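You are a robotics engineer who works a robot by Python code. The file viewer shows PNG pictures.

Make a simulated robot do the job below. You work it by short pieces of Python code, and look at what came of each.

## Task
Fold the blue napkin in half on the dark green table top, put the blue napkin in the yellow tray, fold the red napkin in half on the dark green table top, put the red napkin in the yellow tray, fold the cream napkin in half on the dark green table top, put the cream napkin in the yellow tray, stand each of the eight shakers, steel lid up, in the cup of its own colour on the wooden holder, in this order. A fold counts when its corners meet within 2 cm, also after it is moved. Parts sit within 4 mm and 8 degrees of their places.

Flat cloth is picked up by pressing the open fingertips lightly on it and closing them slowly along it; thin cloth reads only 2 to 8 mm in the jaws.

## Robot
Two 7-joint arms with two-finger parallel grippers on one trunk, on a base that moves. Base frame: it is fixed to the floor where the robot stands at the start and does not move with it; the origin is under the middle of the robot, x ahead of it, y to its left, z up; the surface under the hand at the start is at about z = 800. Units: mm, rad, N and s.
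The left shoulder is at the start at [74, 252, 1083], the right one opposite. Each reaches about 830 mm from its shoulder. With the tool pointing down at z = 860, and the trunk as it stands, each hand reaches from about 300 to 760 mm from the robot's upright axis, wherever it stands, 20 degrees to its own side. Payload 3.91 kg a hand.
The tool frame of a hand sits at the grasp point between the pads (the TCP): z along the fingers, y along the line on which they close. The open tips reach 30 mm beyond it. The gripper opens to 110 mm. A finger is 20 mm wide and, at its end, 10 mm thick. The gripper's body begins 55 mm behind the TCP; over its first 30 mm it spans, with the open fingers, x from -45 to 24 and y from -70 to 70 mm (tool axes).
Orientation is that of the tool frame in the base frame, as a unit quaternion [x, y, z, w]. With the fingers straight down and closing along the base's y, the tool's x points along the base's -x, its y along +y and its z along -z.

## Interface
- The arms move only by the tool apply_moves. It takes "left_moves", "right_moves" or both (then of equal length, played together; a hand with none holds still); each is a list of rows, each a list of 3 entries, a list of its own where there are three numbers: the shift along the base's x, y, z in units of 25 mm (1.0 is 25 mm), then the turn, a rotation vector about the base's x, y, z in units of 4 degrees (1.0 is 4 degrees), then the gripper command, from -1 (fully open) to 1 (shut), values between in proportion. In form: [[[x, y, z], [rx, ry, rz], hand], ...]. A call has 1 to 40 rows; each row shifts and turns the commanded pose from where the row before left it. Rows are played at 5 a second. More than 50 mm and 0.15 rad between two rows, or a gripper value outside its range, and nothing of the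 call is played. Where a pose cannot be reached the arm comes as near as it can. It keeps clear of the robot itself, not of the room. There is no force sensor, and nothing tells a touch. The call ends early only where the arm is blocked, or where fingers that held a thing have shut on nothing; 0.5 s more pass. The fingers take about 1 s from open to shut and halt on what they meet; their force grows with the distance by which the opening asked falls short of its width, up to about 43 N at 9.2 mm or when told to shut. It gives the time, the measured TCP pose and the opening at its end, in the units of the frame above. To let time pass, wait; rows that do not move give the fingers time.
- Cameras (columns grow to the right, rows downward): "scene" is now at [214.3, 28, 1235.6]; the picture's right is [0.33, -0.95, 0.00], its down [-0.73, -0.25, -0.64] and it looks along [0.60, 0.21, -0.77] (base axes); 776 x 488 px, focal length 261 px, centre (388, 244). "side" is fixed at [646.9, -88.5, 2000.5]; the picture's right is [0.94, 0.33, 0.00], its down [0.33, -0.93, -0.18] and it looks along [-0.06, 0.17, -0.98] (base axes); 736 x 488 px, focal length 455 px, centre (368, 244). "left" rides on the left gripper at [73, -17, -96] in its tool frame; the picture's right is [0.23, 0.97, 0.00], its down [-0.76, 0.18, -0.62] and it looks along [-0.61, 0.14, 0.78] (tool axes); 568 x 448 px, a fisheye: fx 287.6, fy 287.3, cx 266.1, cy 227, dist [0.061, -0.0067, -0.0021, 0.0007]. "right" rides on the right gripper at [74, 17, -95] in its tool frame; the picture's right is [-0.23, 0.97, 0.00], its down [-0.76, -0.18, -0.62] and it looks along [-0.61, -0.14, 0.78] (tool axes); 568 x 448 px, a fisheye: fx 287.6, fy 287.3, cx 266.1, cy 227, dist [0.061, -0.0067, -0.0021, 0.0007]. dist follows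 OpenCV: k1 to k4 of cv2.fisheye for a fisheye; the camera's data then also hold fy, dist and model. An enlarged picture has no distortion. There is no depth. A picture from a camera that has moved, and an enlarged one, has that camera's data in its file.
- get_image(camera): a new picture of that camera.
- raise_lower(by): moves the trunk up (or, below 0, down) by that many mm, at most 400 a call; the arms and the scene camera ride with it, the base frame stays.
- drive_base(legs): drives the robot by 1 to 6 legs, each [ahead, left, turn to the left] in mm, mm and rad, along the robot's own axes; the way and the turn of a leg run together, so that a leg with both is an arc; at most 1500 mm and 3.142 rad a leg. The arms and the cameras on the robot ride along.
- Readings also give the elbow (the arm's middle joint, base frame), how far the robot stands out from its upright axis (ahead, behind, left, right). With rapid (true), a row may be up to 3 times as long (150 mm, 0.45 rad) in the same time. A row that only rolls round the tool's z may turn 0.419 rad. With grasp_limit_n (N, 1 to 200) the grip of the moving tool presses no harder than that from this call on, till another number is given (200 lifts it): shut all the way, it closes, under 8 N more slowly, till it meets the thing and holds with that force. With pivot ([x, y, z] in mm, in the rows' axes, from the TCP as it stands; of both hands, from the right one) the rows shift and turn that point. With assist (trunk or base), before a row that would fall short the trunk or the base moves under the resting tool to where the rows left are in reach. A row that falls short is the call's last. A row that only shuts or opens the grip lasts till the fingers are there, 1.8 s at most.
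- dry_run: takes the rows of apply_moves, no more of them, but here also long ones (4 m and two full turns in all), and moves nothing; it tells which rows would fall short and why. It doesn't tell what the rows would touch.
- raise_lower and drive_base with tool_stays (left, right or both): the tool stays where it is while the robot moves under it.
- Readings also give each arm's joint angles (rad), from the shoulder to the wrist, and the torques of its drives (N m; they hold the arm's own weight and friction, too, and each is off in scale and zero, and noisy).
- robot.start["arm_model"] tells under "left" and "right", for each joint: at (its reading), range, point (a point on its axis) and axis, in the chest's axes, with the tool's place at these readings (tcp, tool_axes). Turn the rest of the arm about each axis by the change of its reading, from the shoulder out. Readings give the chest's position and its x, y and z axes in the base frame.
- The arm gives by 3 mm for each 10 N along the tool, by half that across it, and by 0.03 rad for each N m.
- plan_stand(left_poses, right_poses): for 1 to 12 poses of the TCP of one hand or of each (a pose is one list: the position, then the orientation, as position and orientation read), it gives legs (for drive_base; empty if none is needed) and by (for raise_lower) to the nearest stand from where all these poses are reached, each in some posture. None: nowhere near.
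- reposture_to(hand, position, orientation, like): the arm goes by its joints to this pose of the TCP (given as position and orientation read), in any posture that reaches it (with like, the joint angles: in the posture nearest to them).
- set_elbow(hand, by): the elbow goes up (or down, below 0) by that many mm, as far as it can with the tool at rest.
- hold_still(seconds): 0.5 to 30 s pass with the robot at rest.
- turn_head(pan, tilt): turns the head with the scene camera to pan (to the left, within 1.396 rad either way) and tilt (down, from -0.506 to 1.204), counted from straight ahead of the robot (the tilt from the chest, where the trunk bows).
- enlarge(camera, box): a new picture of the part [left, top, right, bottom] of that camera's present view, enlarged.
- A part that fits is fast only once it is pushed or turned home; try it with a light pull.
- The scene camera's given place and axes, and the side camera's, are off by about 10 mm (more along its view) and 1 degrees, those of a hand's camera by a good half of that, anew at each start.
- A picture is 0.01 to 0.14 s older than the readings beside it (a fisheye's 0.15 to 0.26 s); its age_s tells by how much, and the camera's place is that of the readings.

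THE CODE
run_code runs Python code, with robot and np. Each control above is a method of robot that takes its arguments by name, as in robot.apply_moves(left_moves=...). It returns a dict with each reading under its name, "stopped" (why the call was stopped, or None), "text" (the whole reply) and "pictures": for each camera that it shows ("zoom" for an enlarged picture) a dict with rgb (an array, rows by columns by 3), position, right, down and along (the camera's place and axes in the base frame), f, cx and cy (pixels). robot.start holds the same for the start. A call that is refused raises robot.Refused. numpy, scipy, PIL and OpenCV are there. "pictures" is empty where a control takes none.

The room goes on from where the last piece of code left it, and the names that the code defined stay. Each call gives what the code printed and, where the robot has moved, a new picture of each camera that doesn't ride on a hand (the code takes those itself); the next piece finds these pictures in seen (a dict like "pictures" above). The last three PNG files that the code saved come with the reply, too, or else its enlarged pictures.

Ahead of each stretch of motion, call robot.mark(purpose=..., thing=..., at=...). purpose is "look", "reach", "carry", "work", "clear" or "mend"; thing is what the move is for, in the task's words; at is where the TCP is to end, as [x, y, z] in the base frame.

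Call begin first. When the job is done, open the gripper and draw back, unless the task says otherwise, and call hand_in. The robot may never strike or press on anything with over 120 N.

Request:
begin()

```text
The code runs in /workdir/runs/start0.
time: 0.0
left_position: [390.5, 385.2, 1118.2]
left_orientation: [-0.001, 1.0, -0.003, 0.001]
left_gripper_width: 109.9
left_joint angles: [0.394, 2.082, 0.543, 1.943, 2.183, -1.688, 0.592]
left_joint torques: [9.83, 13.16, 5.4, -3.73, 0.19, 0.06, 0.07]
left_elbow: [125.1, 534.0, 1254.0]
right_position: [523.5, -90.5, 1106.6]
right_orientation: [-0.003, 1.0, -0.002, -0.002]
right_gripper_width: 109.9
right_joint angles: [2.637, 0.36, -1.698, 1.421, -1.091, 1.712, -2.082]
right_joint torques: [17.83, 1.12, 6.13, -3.48, 0.09, 0.06, -0.03]
right_elbow: [354.0, -341.1, 1240.9]
trunk travel left (down, up): [-347.0, 168.0]
robot x, y, heading: [-1.6, -0.7, -0.003]
stands out: [580.0, 310.0, 620.0, 410.0]
chest position: [56.6, 0.1, 1093.3]
chest axes: [[0.8576, 0.0, -0.5143], [0.0, 1.0, 0.0], [0.5143, 0.0, 0.8576]]
head pan, tilt: [0.332, 0.881]
at 0 s; pictures: scene, side
```

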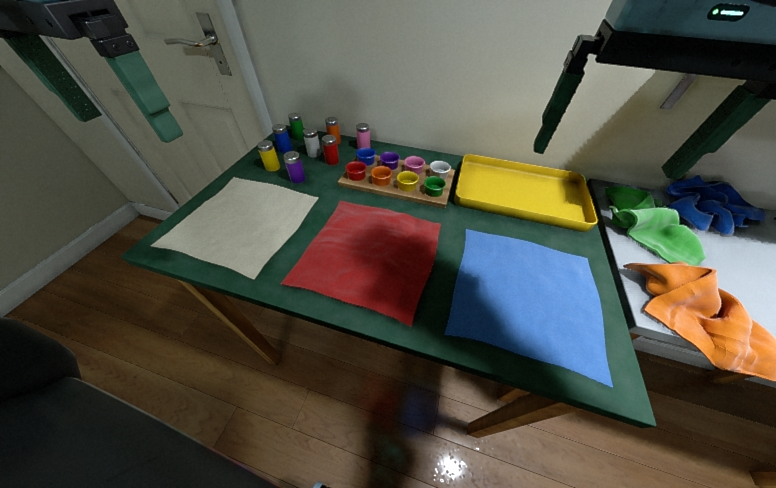

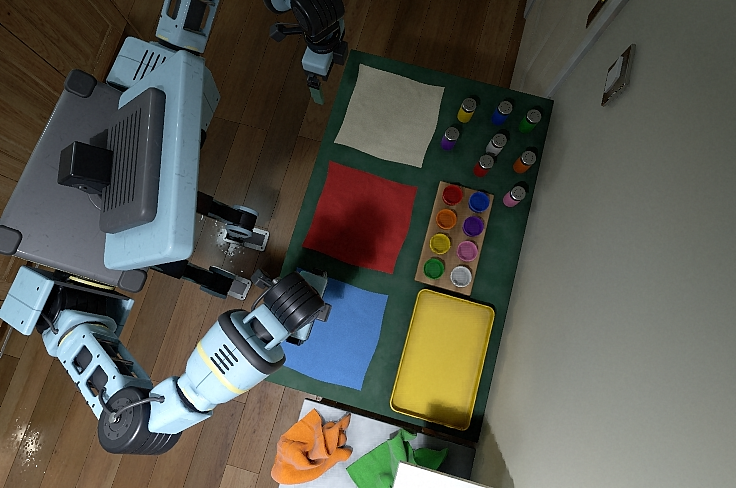

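```python
import numpy as np, cv2, json
from PIL import Image
print(robot.start.keys())
for k,v in robot.start['pictures'].items():
    print(k, {a:(b if a!='rgb' else b.shape) for a,b in v.items()})
print(json.dumps(robot.start['arm_model'], default=lambda o: np.asarray(o).tolist()))
z1=robot.enlarge(camera='side', box=[270,40,560,250])
z2=robot.enlarge(camera='side', box=[260,230,550,440])
z3=robot.enlarge(camera='scene', box=[230,100,470,220])
for z in (z1,z2,z3):
    print({a:(b if a!='rgb' else b.shape) for a,b in z['pictures']['zoom'].items()})
```

```text
dict_keys(['stopped', 'text', 'time', 'left_position', 'left_orientation', 'left_gripper_width', 'left_joint angles', 'left_joint torques', 'left_elbow', 'right_position', 'right_orientation', 'right_gripper_width', 'right_joint angles', 'right_joint torques', 'right_elbow', 'trunk travel left (down, up)', 'robot x, y, heading', 'stands out', 'chest position', 'chest axes', 'head pan, tilt', 'pictures', 'arm_model'])
scene {'position': array([ 214.3,   28. , 1235.6]), 'right': array([ 0.3258, -0.9454,  0.    ]), 'down': array([-0.7294, -0.2514, -0.6362]), 'along': array([ 0.6015,  0.2073, -0.7716]), 'f': 261.4, 'cx': 388.0, 'cy': 244.0, 'age_s': 0.022, 'rgb': (488, 776, 3)}
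right {'position': array([ 449.7,  -73.9, 1201.5]), 'right': array([ 0.2227,  0.9749, -0.0045]), 'down': array([ 0.7659, -0.1721,  0.6194]), 'along': array([ 0.6031, -0.1414, -0.785 ]), 'f': 287.6, 'cx': 266.1, 'cy': 227.0, 'fy': 287.3, 'dist': array([ 0.061 , -0.0067, -0.0021,  0.0007]), 'model': 'fisheye', 'age_s': 0.226, 'rgb': (448, 568, 3)}
left {'position': array([ 316.9,  368.4, 1214.2]), 'right': array([-0.2282,  0.9736, -0.0054]), 'down': array([0.7601, 0.1816, 0.624 ]), 'along': array([ 0.6084,  0.1384, -0.7814]), 'f': 287.6, 'cx': 266.1, 'cy': 227.0, 'fy': 287.3, 'dist': array([ 0.061 , -0.0067, -0.0021,  0.0007]), 'model': 'fisheye', 'age_s': 0.236, 'rgb': (448, 568, 3)}
side {'position': array([ 646.9,  -88.5, 2000.5]), 'right': array([0.9433, 0.3319, 0.    ]), 'down': array([ 0.3266, -0.9282, -0.1782]), 'along': array([-0.0592,  0.1681, -0.984 ]), 'f': 455.3, 'cx': 368.0, 'cy': 244.0, 'age_s': 0.066, 'rgb': (488, 736, 3)}
{"left": {"at": [0.39357, 2.08305, 0.54227, 1.94308, 2.18341, -1.68791, 0.59202], "range": [[-1.15192, 2.96706], [-0.40143, 2.56563], [-2.56563, 2.56563], [0.03491, 2.51327], [-2.86234, 2.86234], [-2.00713, 2.00713], [-3.00197, 3.00197]], "point": [[20.0, 182.0, 0.0], [20.0, 252.0, 0.0], [1.2, 339.0, 45.2], [-24.0, 534.5, 173.0], [40.8, 501.8, 245.7], [175.5, 386.3, 356.0], [203.9, 386.0, 308.9]], "axis": [[0.0, -1.0, 0.0], [0.9235, 0.0, 0.3836], [0.188, -0.8717, -0.4526], [0.763, 0.4198, -0.4915], [-0.6445, 0.5526, -0.5284], [-0.4795, -0.8304, -0.2837], [-0.5162, 0.0055, 0.8565]], "slides": [false, false, false, false, false, false, false], "tcp": [273.5, 385.3, 193.3], "tool_axes": [[-0.8565, -0.0011, -0.5162], [0.0019, 1.0, -0.0053], [0.5162, -0.0055, -0.8565]]}, "right": {"at": [2.63702, 0.35884, -1.69751, 1.42035, -1.09083, 1.71269, -2.08288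], "range": [[-1.15192, 2.96706], [-0.40143, 2.56563], [-2.56563, 2.56563], [0.03491, 2.51327], [-2.86234, 2.86234], [-2.00713, 2.00713], [-3.00197, 3.00197]], "point": [[20.0, -182.0, 0.0], [20.0, -252.0, 0.0], [65.2, -287.1, 81.8], [179.0, -341.0, 280.1], [225.0, -270.5, 339.1], [296.8, -89.7, 415.1], [324.8, -89.9, 367.8]], "axis": [[0.0, -1.0, 0.0], [0.8754, 0.0, -0.4834], [0.4526, -0.3512, 0.8196], [-0.8469, 0.1183, 0.5184], [0.3437, 0.8657, 0.3639], [-0.751, 0.4861, -0.447], [0.5096, -0.004, -0.8604]], "slides": [false, false, false, false, false, false, false], "tcp": [393.6, -90.4, 251.6], "tool_axes": [[-0.8604, -0.0046, -0.5095], [-0.0019, 1.0, -0.0058], [0.5096, -0.004, -0.8604]]}}
{'position': array([ 646.9,  -88.5, 2000.5]), 'right': array([0.9433, 0.3319, 0.    ]), 'down': array([ 0.3266, -0.9282, -0.1782]), 'along': array([-0.0592,  0.1681, -0.984 ]), 'f': 1057.9, 'cx': 258.8, 'cy': 474.1, 'age_s': 0.066, 'rgb': (488, 736, 3)}
{'position': array([ 646.9,  -88.5, 2000.5]), 'right': array([0.9433, 0.3319, 0.    ]), 'down': array([ 0.3266, -0.9282, -0.1782]), 'along': array([-0.0592,  0.1681, -0.984 ]), 'f': 1057.9, 'cx': 282.0, 'cy': 32.5, 'age_s': 0.066, 'rgb': (488, 736, 3)}
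{'position': array([ 214.3,   28. , 1235.6]), 'right': array([ 0.3258, -0.9454,  0.    ]), 'down': array([-0.7294, -0.2514, -0.6362]), 'along': array([ 0.6015,  0.2073, -0.7716]), 'f': 845.1, 'cx': 510.9, 'cy': 515.6, 'age_s': 0.022, 'rgb': (488, 776, 3)}
at 0 s; pictures: 002_zoom.png, 003_zoom.png, 004_zoom.png
```

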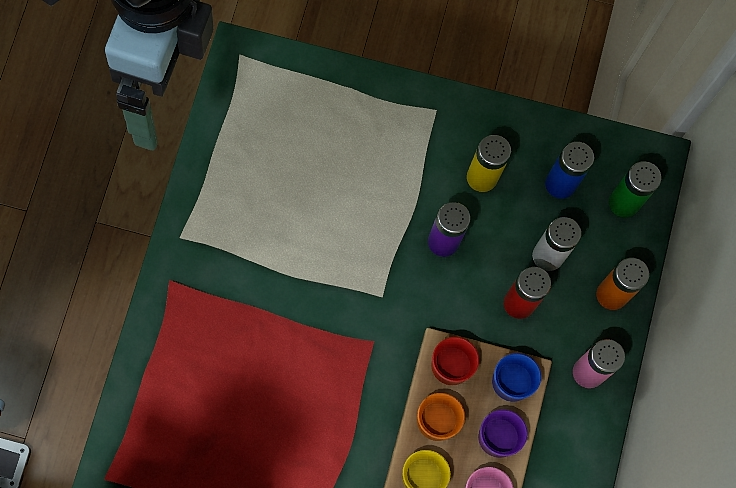

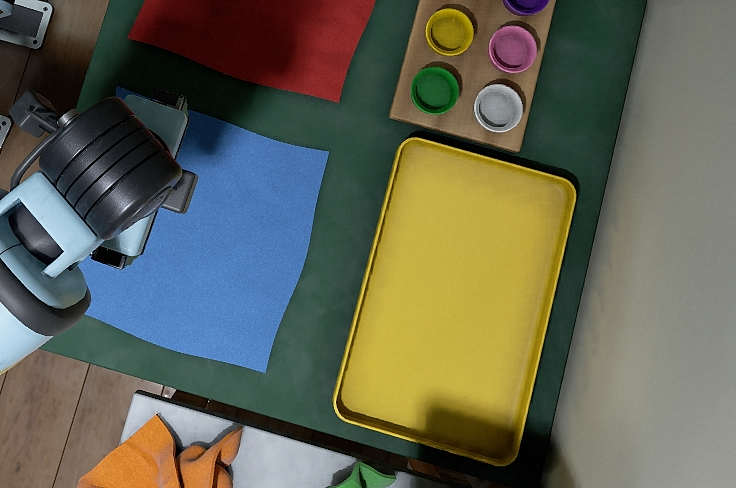

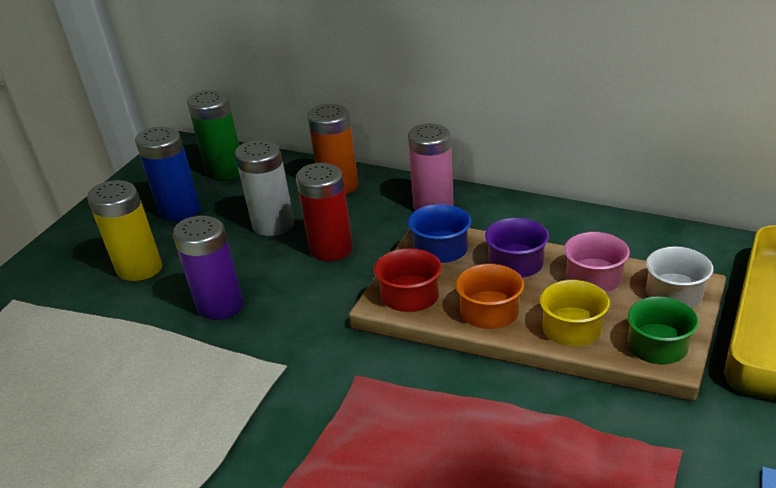

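```python
from scipy.spatial.transform import Rotation as Rot
def ray(p,u,v):
    if p.get('model')=='fisheye':
        K=np.array([[p['f'],0,p['cx']],[0,p['fy'],p['cy']],[0,0,1.]])
        x,y=cv2.fisheye.undistortPoints(np.array([[[u,v]]],float),K,np.array(p['dist'],float))[0,0]
    else:
        x=(u-p['cx'])/p['f']; y=(v-p['cy'])/p['f']
    d=np.array(p['right'])*x+np.array(p['down'])*y+np.array(p['along'])
    return np.array(p['position'],float), d/np.linalg.norm(d)
def hit(p,u,v,z):
    o,d=ray(p,u,v); return o+d*(z-o[2])/d[2]
def proj(p,X):
    X=np.atleast_2d(np.array(X,float))-p['position']
    c=np.stack([X@p['right'],X@p['down'],X@p['along']],1)
    if p.get('model')=='fisheye':
        r=np.hypot(c[:,0],c[:,1]); th=np.arctan2(r,c[:,2]); k=p['dist']
        td=th*(1+k[0]*th**2+k[1]*th**4+k[2]*th**6+k[3]*th**8)
        s=td/np.maximum(r,1e-9)
        return np.stack([p['cx']+p['f']*c[:,0]*s,p['cy']+p['fy']*c[:,1]*s],1)
    return np.stack([p['cx']+p['f']*c[:,0]/c[:,2],p['cy']+p['f']*c[:,1]/c[:,2]],1)
def tri(obs):
    A=np.zeros((3,3));b=np.zeros(3);R=[]
    for p,u,v in obs:
        o,d=ray(p,u,v);M=np.eye(3)-np.outer(d,d);A+=M;b+=M@o;R.append((M,o))
    X=np.linalg.solve(A,b)
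    return X,[round(float(np.linalg.norm(M@(X-o))),1) for M,o in R]
def save(p,name,s=1):
    a=p['rgb'] if isinstance(p,dict) else p
    im=Image.fromarray(a)
    if s!=1: im=im.resize((int(im.width*s),int(im.height*s)),Image.LANCZOS)
    im.save(name)
def pic(cam): return robot.get_image(camera=cam)['pictures'][cam]
def zoom(cam,box): return robot.enlarge(camera=cam,box=[int(b) for b in box])['pictures']['zoom']
np.set_printoptions(precision=1,suppress=True)
S0=robot.start['pictures']
L0=pic('left');R0=pic('right')
save(L0,'L0.png',2);save(R0,'R0.png',2);save(S0['scene'],'sc0.png',2)
Z1=z1['pictures']['zoom'];Z2=z2['pictures']['zoom'];Z3=z3['pictures']['zoom']
```

```text
at 0 s; pictures: L0.png, R0.png, sc0.png
```

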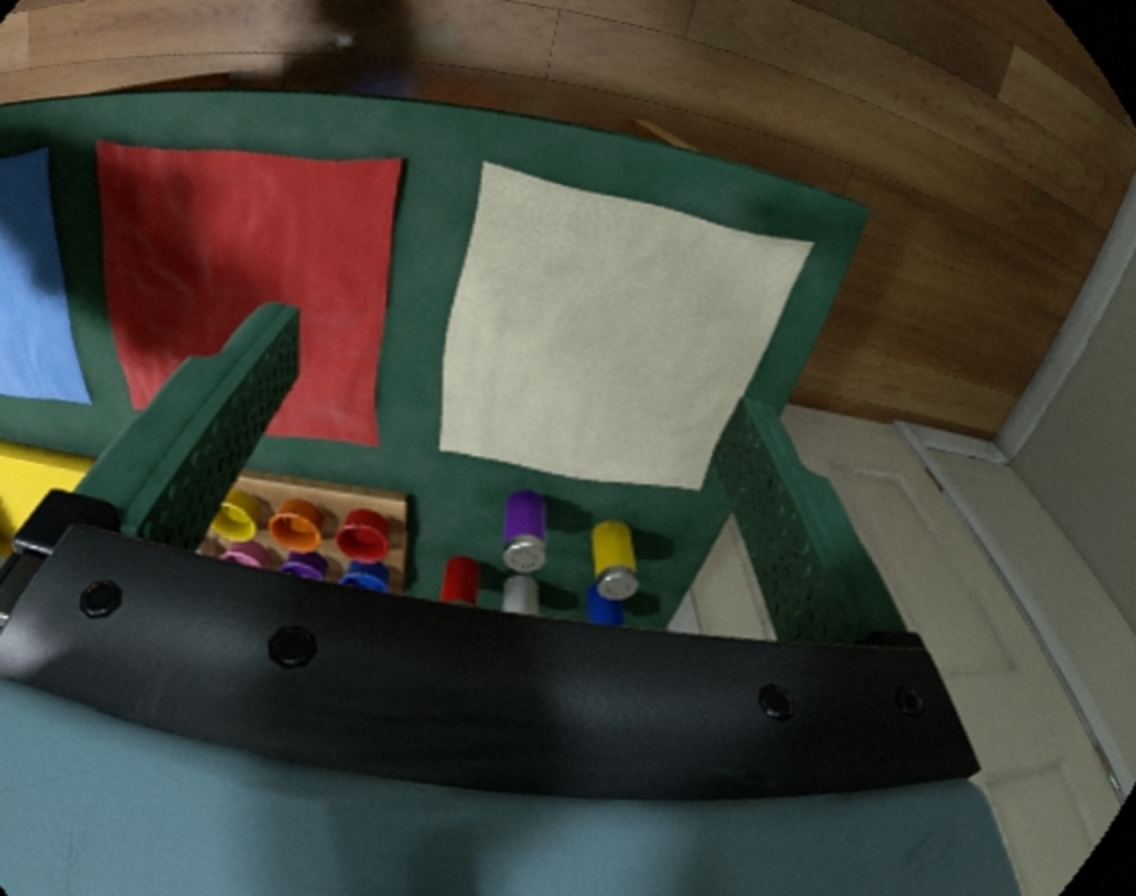

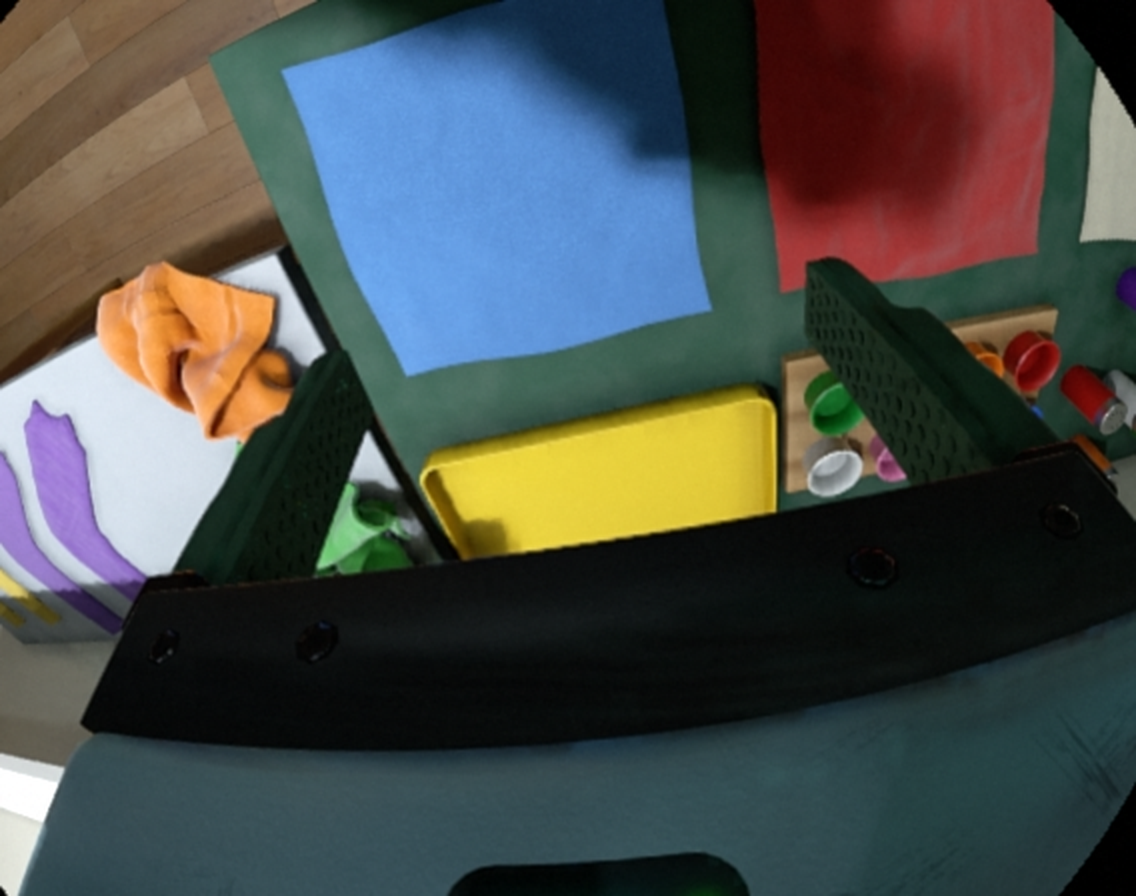

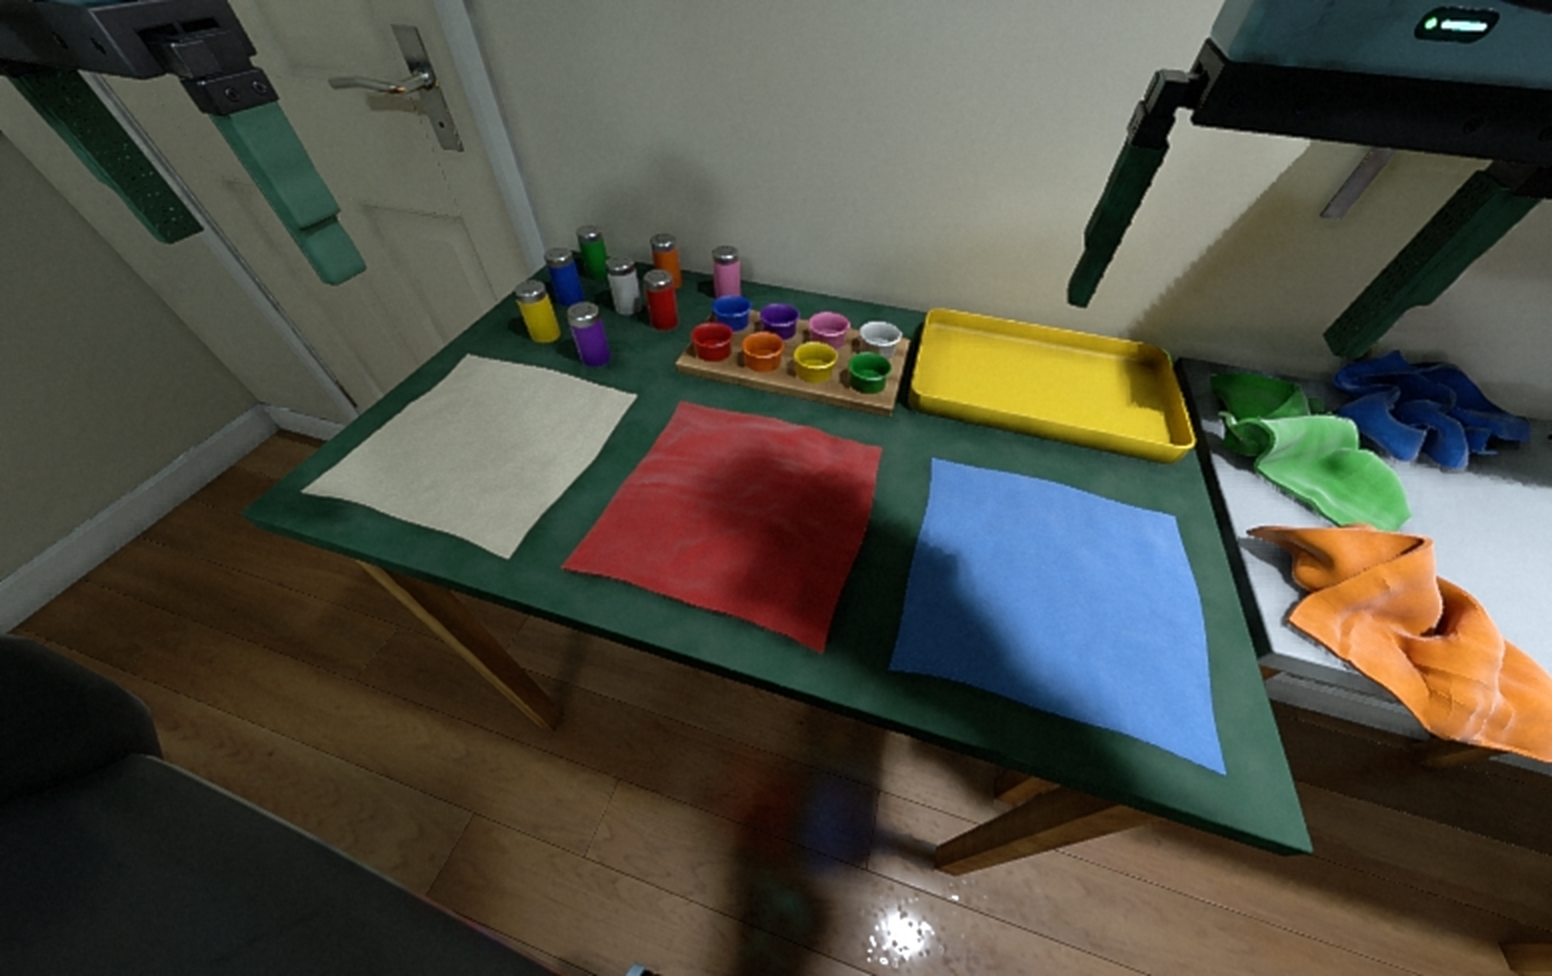

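```python
SC=S0['scene']
def h(p,u,v): return (p,u/2,v/2)
obs={
'cNL':[h(SC,302,491),h(L0,813,243),(Z1,239,55)],
'cNR':[h(SC,510,558),h(L0,484,162),(Z1,180,237)],
'cFR':[h(SC,637,395),h(L0,440,450),(Z1,383,297),h(R0,1080,242)],
'cFL':[h(SC,468,354),h(L0,701,489),(Z1,436,110)],
'rNL':[h(SC,562,568),h(L0,403,158),(Z1,169,281)],
'rNR':[h(SC,823,653),h(L0,97,141),(Z2,127,38)],
'rFR':[h(SC,882,448),h(L0,135,410),h(R0,781,293),(Z2,339,102)],
'rFL':[h(SC,679,402),h(L0,378,446),h(R0,1037,253),(Z1,374,342)],
'bNL':[h(SC,890,668),h(L0,48,148),(Z2,117,86)],
'bNR':[h(SC,1226,774),h(R0,282,71)],
'bFR':[h(SC,1175,517),h(R0,407,376),(Z2,266,373)],
'bFL':[h(SC,932,458),h(R0,711,310),h(L0,91,404),(Z2,329,151)],
'tNL':[h(SC,243,513),h(L0,868,208),(Z1,220,21)],
'tNR':[h(SC,1312,850),h(R0,210,58)],
}
for k,o in obs.items():
    X,r=tri(o); print(k,X,r,[hit(p,u,v,800)[:2] for p,u,v in o])
```

```text
cNL [379.6 595.6 820.1] [3.9, 3.3, 0.9] [array([383.9, 625.3]), array([385.6, 605.1]), array([375.8, 607.6])]
cNR [389.3 353.7 808.3] [6.2, 5.3, 2.3] [array([386.2, 360.8]), array([395.1, 350.2]), array([389.2, 358.4])]
cFR [634.  360.1 815.3] [8.9, 6.5, 9.2, 13.7] [array([640.8, 361. ]), array([654.6, 357.8]), array([643. , 367.5]), array([629.7, 386.3])]
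cFL [630.8 607.3 813.4] [2.6, 2.2, 3.0] [array([641.3, 621.2]), array([643.8, 614.8]), array([629.2, 618.2])]
rNL [396.  298.5 809.8] [7.1, 5.6, 2.0] [array([393. , 306.6]), array([403. , 293.8]), array([396. , 301.8])]
rNR [405.3  47.5 801. ] [11.0, 9.0, 4.9] [array([393.7,  47.2]), array([413.5,  39.6]), array([408.4,  51.2])]
rFR [651.7  60.1 812.3] [15.0, 11.1, 17.1, 10.8] [array([650.2,  49. ]), array([676.9,  42.3]), array([645.6,  76.8]), array([662.7,  62.2])]
rFL [640.6 305.3 816. ] [9.9, 7.5, 14.1, 9.7] [array([646., 305.]), array([663.5, 299.9]), array([637.3, 331.1]), array([650.3, 311.1])]
bNL [413.   -9.  797.6] [11.5, 8.9, 6.0] [array([399.6,  -9.6]), array([420.3, -14.6]), array([417.4,  -4.6])]
bNR [ 402.4 -244.8  806.1] [11.6, 11.6] [array([ 402.2, -261.5]), array([ 406.9, -235.8])]
bFR [ 676.7 -253.3  772.7] [19.1, 14.3, 9.0] [array([ 651.4, -257.1]), array([ 656.5, -228. ]), array([ 683.4, -244.9])]
bFL [658.3   4.2 809. ] [15.5, 17.7, 11.4, 11.6] [array([653.1,  -7.8]), array([650.6,  19.5]), array([680.7, -14.7]), array([670. ,   5.8])]
tNL [340.5 632.5 814.9] [4.1, 4.4, 2.2] [array([341.6, 657.6]), array([343.5, 637.6]), array([337.8, 643.5])]
tNR [ 371.9 -295.7  798.7] [11.8, 11.8] [array([ 369. , -308.4]), array([ 377.5, -282.8])]
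at 0 s; pictures: none, as the robot has not moved
```

```python
a=zoom('side',[0,30,330,330]); b=zoom('scene',[150,250,600,488]); 
save(a,'a.png',1.6); save(b,'b.png',1.5)
for k,(u,v) in {'trayNL':(402,137),'trayFL':(579,178),'trayFR':(515,468),'trayNR':(330,421)}.items(): print(k,hit(Z2,u,v,830))
print(hit(SC,277,365,0),hit(SC,468,432,0))
```

```text
trayNL [740.5  44.8 830. ]
trayFL [937.7  66.6 830. ]
trayFR [ 960.2 -244.5  830. ]
trayNR [ 762.4 -264.4  830. ]
[359.8 598.7   0. ] [ 391.8 -236.2    0. ]
at 0 s; pictures: a.png, b.png
```

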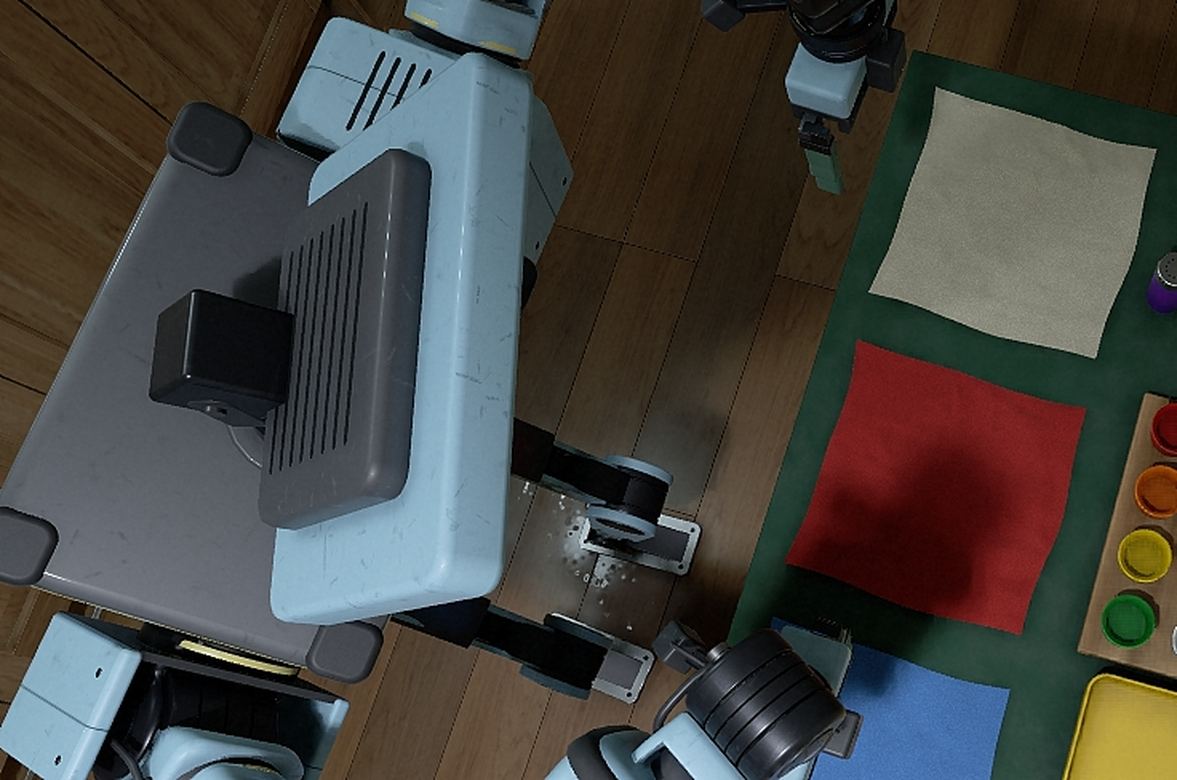

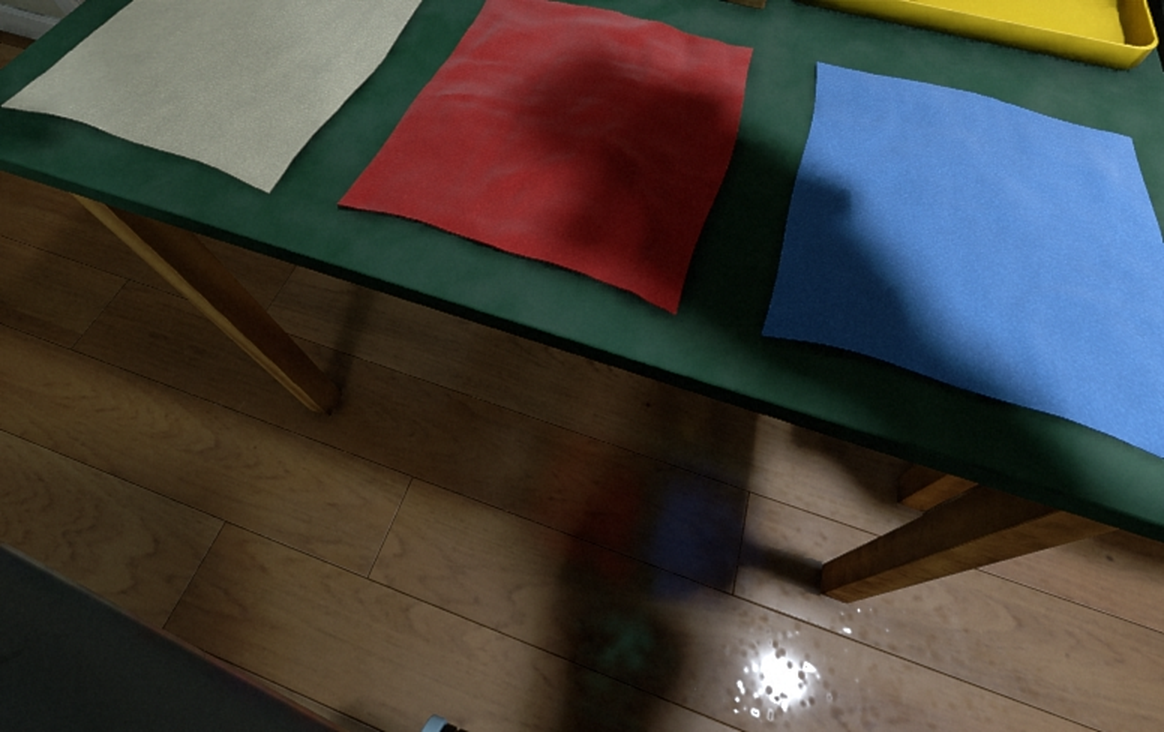

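```python
def cmask(rgb,col):
    a=cv2.GaussianBlur(rgb.astype(np.float32),(0,0),1.5)+2
    R,G,B=a[...,0],a[...,1],a[...,2]
    if col=='b': return (B>1.12*G)&(B>1.4*R)
    if col=='r': return (R>1.25*G)&(R>1.25*B)
    if col=='c': return (R>0.82*G)&(R<1.2*G)&(B>0.62*G)&(B<1.05*G)&(G>55)
def zoom_at(cam,P,X,half=36):
    u,v=proj(P,X)[0]; H,W=P['rgb'].shape[:2]
    if not(3<u<W-3 and 3<v<H-3): return None
    hw=half*W/H
    l=np.clip(u-hw,0,W-2*hw); t=np.clip(v-half,0,H-2*half)
    return zoom(cam,[l,t,l+2*hw,t+2*half])
def hits(p,uv,z):
    uv=np.asarray(uv,float)
    if p.get('model')=='fisheye':
        K=np.array([[p['f'],0,p['cx']],[0,p['fy'],p['cy']],[0,0,1.]])
        xy=cv2.fisheye.undistortPoints(uv[:,None,:].copy(),K,np.array(p['dist'],float))[:,0]
    else: xy=(uv-[p['cx'],p['cy']])/p['f']
    d=xy[:,:1]*p['right']+xy[:,1:]*p['down']+p['along']
    return p['position']+d*((z-p['position'][2])/d[:,2:])
def corner(z,X,dirn,col,rad=35):
    m=cv2.morphologyEx(cmask(z['rgb'],col).astype(np.uint8),cv2.MORPH_OPEN,np.ones((3,3),np.uint8))
    vs,us=np.nonzero(m)
    if len(us)<50: return None
    W=hits(z,np.c_[us+.5,vs+.5],X[2]); ok=np.linalg.norm(W-X,axis=1)<rad
    if ok.sum()<50: return None
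    s=np.where(ok,W[:,:2]@dirn,-1e9); i=np.argmax(s)
    return us[i]+.5,vs[i]+.5
def crop(z,u,v,r=50,label=''):
    a=cv2.copyMakeBorder(z['rgb'],r,r,r,r,cv2.BORDER_CONSTANT)[int(v):int(v)+2*r,int(u):int(u)+2*r].copy()
    a=cv2.resize(a,(150,150)); cv2.circle(a,(75,75),2,(255,255,0),-1); cv2.putText(a,label,(2,12),0,0.4,(255,255,255),1); return a
def sheet(tiles,name,n=8):
    tiles=list(tiles)
    while len(tiles)%n: tiles.append(np.zeros_like(tiles[0]))
    save(np.vstack([np.hstack(tiles[i:i+n]) for i in range(0,len(tiles),n)]),name)
DIRS={'NL':np.array([-1,1.]),'NR':np.array([-1,-1.]),'FL':np.array([1,1.]),'FR':np.array([1,-1.])}
P0={'scene':SC,'side':S0['side'],'left':L0,'right':R0}
OBS=[];tiles=[]
def strip(p): return {k:v for k,v in p.items() if k!='rgb'}
for k,o in obs.items():
    if k[0]=='t': continue
    for p,u,v in o:
        cam='scene' if p is SC else 'left' if p is L0 else 'right' if p is R0 else 'side'
        X=hit(p,u,v,803); z=zoom_at(cam,P0[cam],X)
        c=corner(z,X,DIRS[k[1:]],k[0],rad=15)
        if c is None: print('miss',k,cam); continue
        OBS.append(dict(name=k,cam=cam,view=0,p=strip(z),u=c[0],v=c[1])); tiles.append(crop(z,*c,label=k+' '+cam))
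sheet(tiles,'sheet.png')
print(strip(z))
```

```text
{'position': array([ 646.9,  -88.5, 2000.5]), 'right': array([0.9, 0.3, 0. ]), 'down': array([ 0.3, -0.9, -0.2]), 'along': array([-0.1,  0.2, -1. ]), 'f': 3074.0, 'cx': 236.3, 'cy': -93.6, 'age_s': 0.066}
at 0 s; pictures: sheet.png
```

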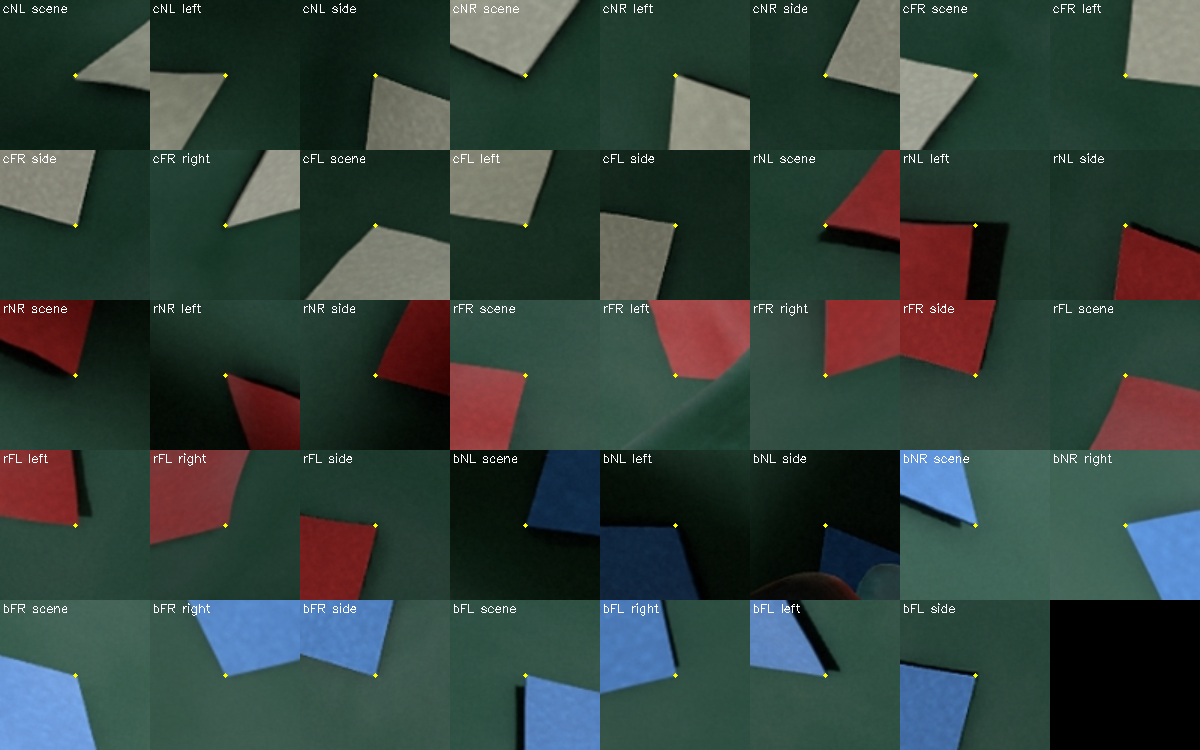

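```python
print(len(OBS))
ZA=zoom('side',[430,90,560,215]); ZB=zoom('side',[400,172,510,302]); ZC=zoom('scene',[250,105,380,190]); ZD=zoom('scene',[332,135,462,215])
save(ZA,'a.png',1.6); save(ZB,'b.png',1.6); save(np.vstack([ZC['rgb'],ZD['rgb']]),'c.png',1.5)
```

```text
39
at 0 s; pictures: a.png, b.png, c.png
```

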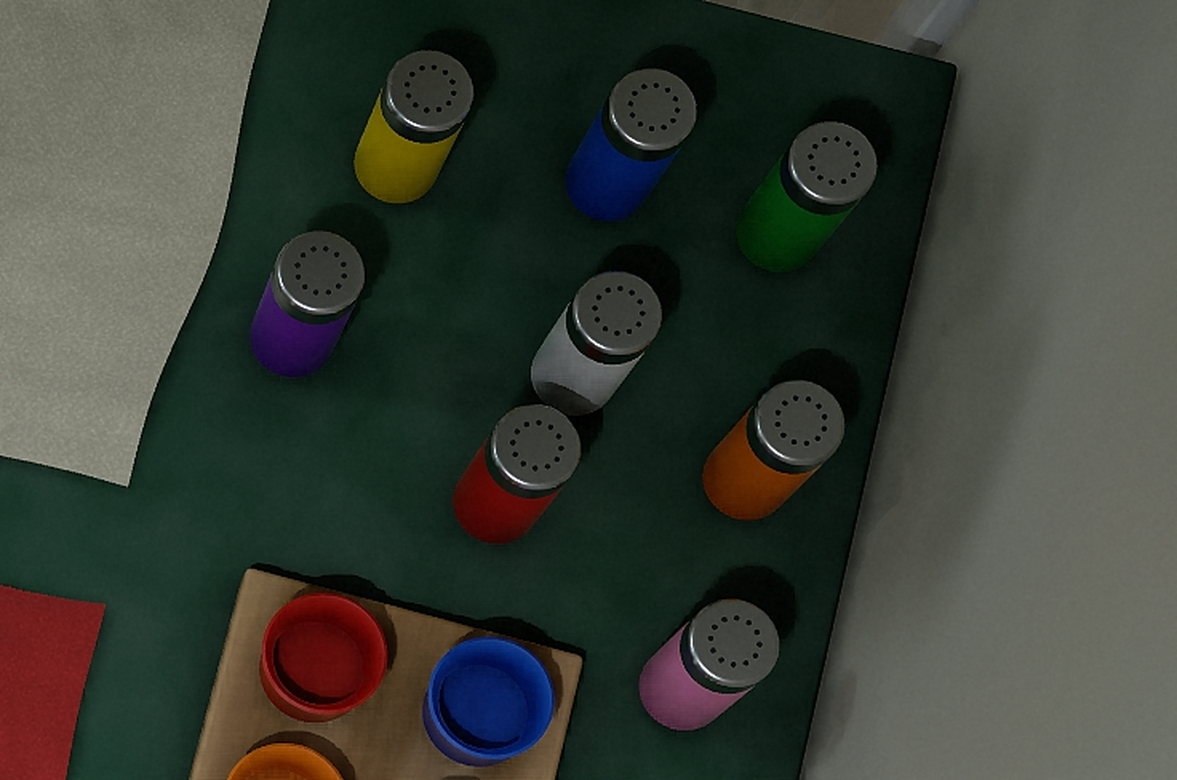

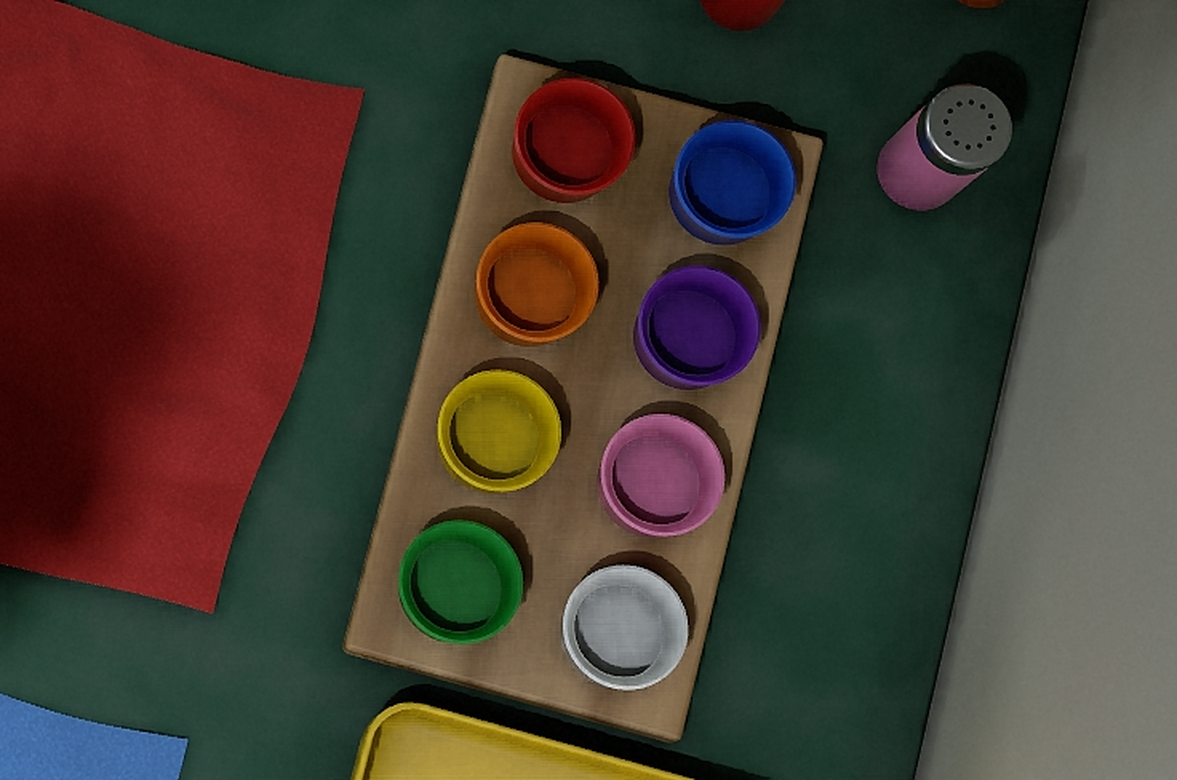

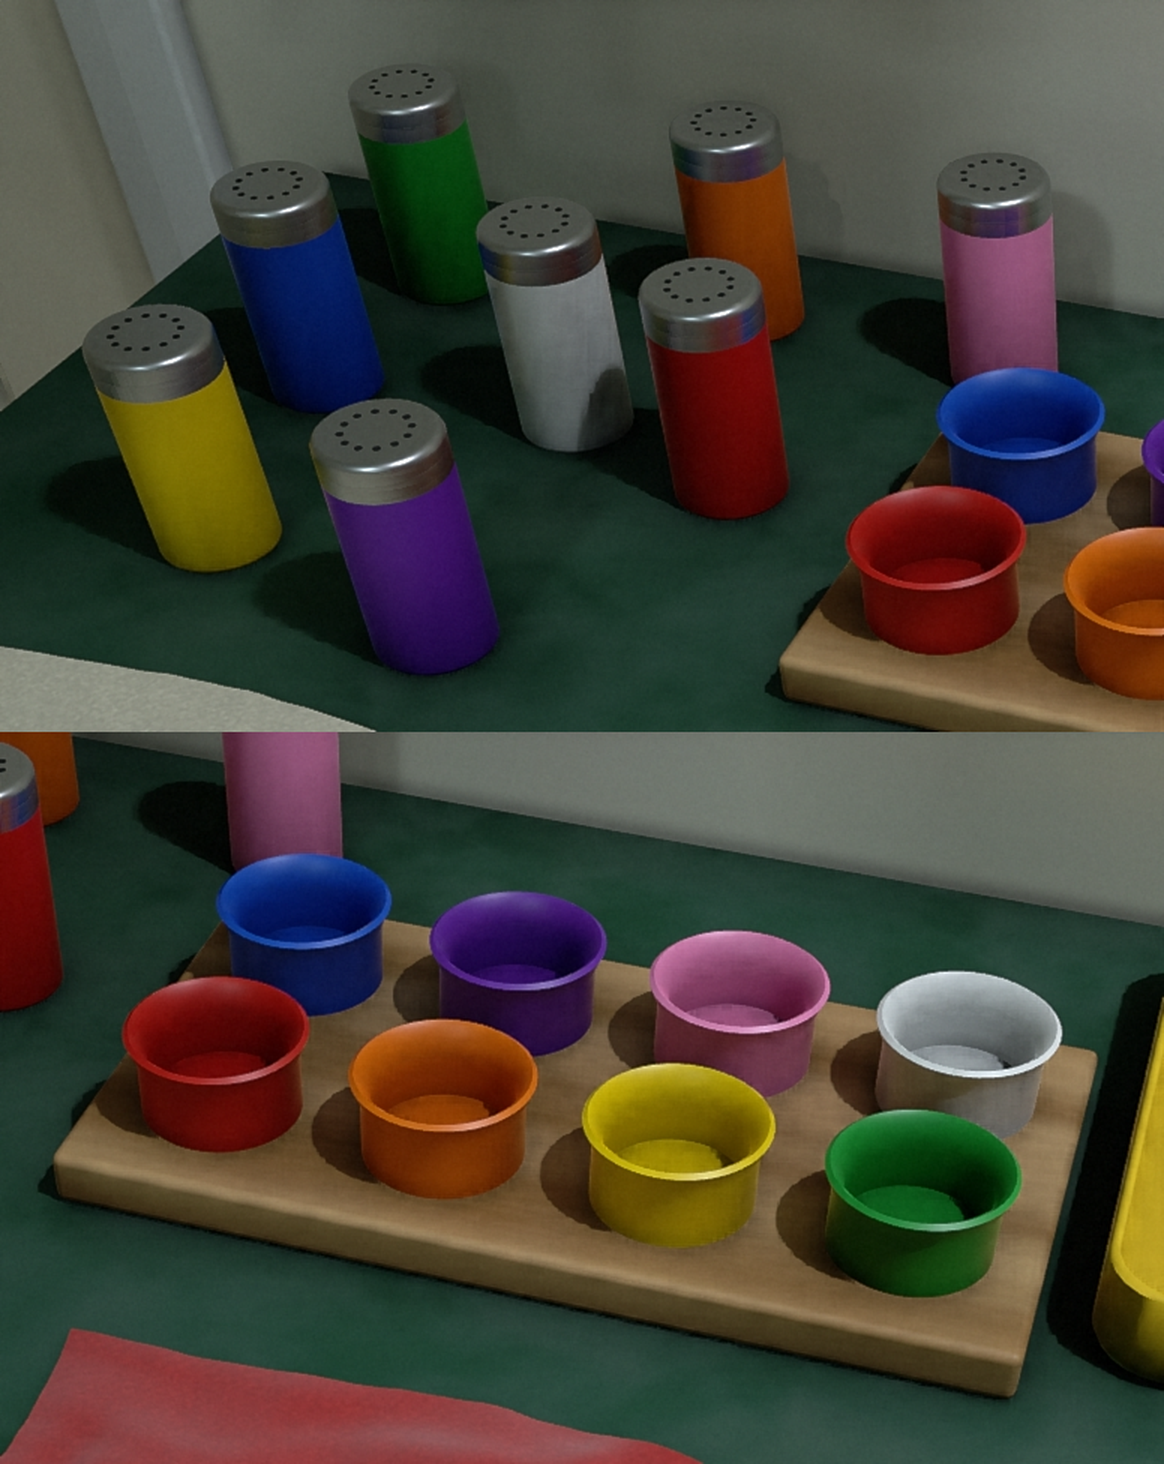

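```python
from scipy.optimize import least_squares
lidA=dict(yellow=(430,89),blue=(653,107),green=(834,161),purple=(321,270),white=(619,310),red=(536,444),orange=(801,419),pink=(735,640))
lidC=dict(yellow=(146,331),blue=(269,183),green=(402,83),purple=(376,430),white=(534,220),red=(699,284),orange=(724,121),pink=(993,175))
cupB=dict(red=(575,135),blue=(735,179),orange=(538,281),purple=(699,325),yellow=(500,430),pink=(663,474),green=(462,580),white=(626,626))
cupD=dict(blue=(304,168),red=(216,298),orange=(443,342),purple=(518,209),yellow=(679,389),pink=(740,250),green=(923,438),white=(969,292))
for pre,d,z,s,cam in(('lid_',lidA,ZA,1.6,'side'),('lid_',lidC,ZC,1.5,'scene'),('cup_',cupB,ZB,1.6,'side'),('cup_',cupD,ZD,1.5,'scene')):
    for k,(u,v) in d.items(): OBS.append(dict(name=pre+k,cam=cam,view=0,p=strip(z),u=u/s,v=v/s))
ST0={k:v for k,v in robot.start.items() if k not in('pictures','arm_model','text')}
def toolpose(st,hand): return np.array(st[hand+'_position'],float),Rot.from_quat(st[hand+'_orientation']).as_matrix()
def draw_fingers(z,st,hand,w=None):
    t,R=toolpose(st,hand); w=st[hand+'_gripper_width'] if w is None else w
    a=z['rgb'].copy()
    for s in(-1,1):
        q=np.array([[-10,s*w/2,30],[10,s*w/2,30],[10,s*(w/2+10),30],[-10,s*(w/2+10),30]])
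        uv=proj(z,t+q@R.T); cv2.polylines(a,[np.round(uv).astype(np.int32)],True,(255,255,0),1)
    return a
ims=[];FZ={}
for hand,cam,P in(('left','left',L0),('right','right',R0),('right','scene',SC)):
    t,R=toolpose(ST0,hand); row=[]
    for s in(-1,1):
        z=zoom_at(cam,P,t+R@[0,s*58,25],half=40); FZ[hand,cam,s]=z
        a=draw_fingers(z,ST0,hand); a=(255*(a/255.)**0.6).astype(np.uint8)
        row.append(a)
    save(np.hstack(row),f'f_{hand}_{cam}.png')
```

```text
at 0 s; pictures: f_left_left.png, f_right_right.png, f_right_scene.png
```

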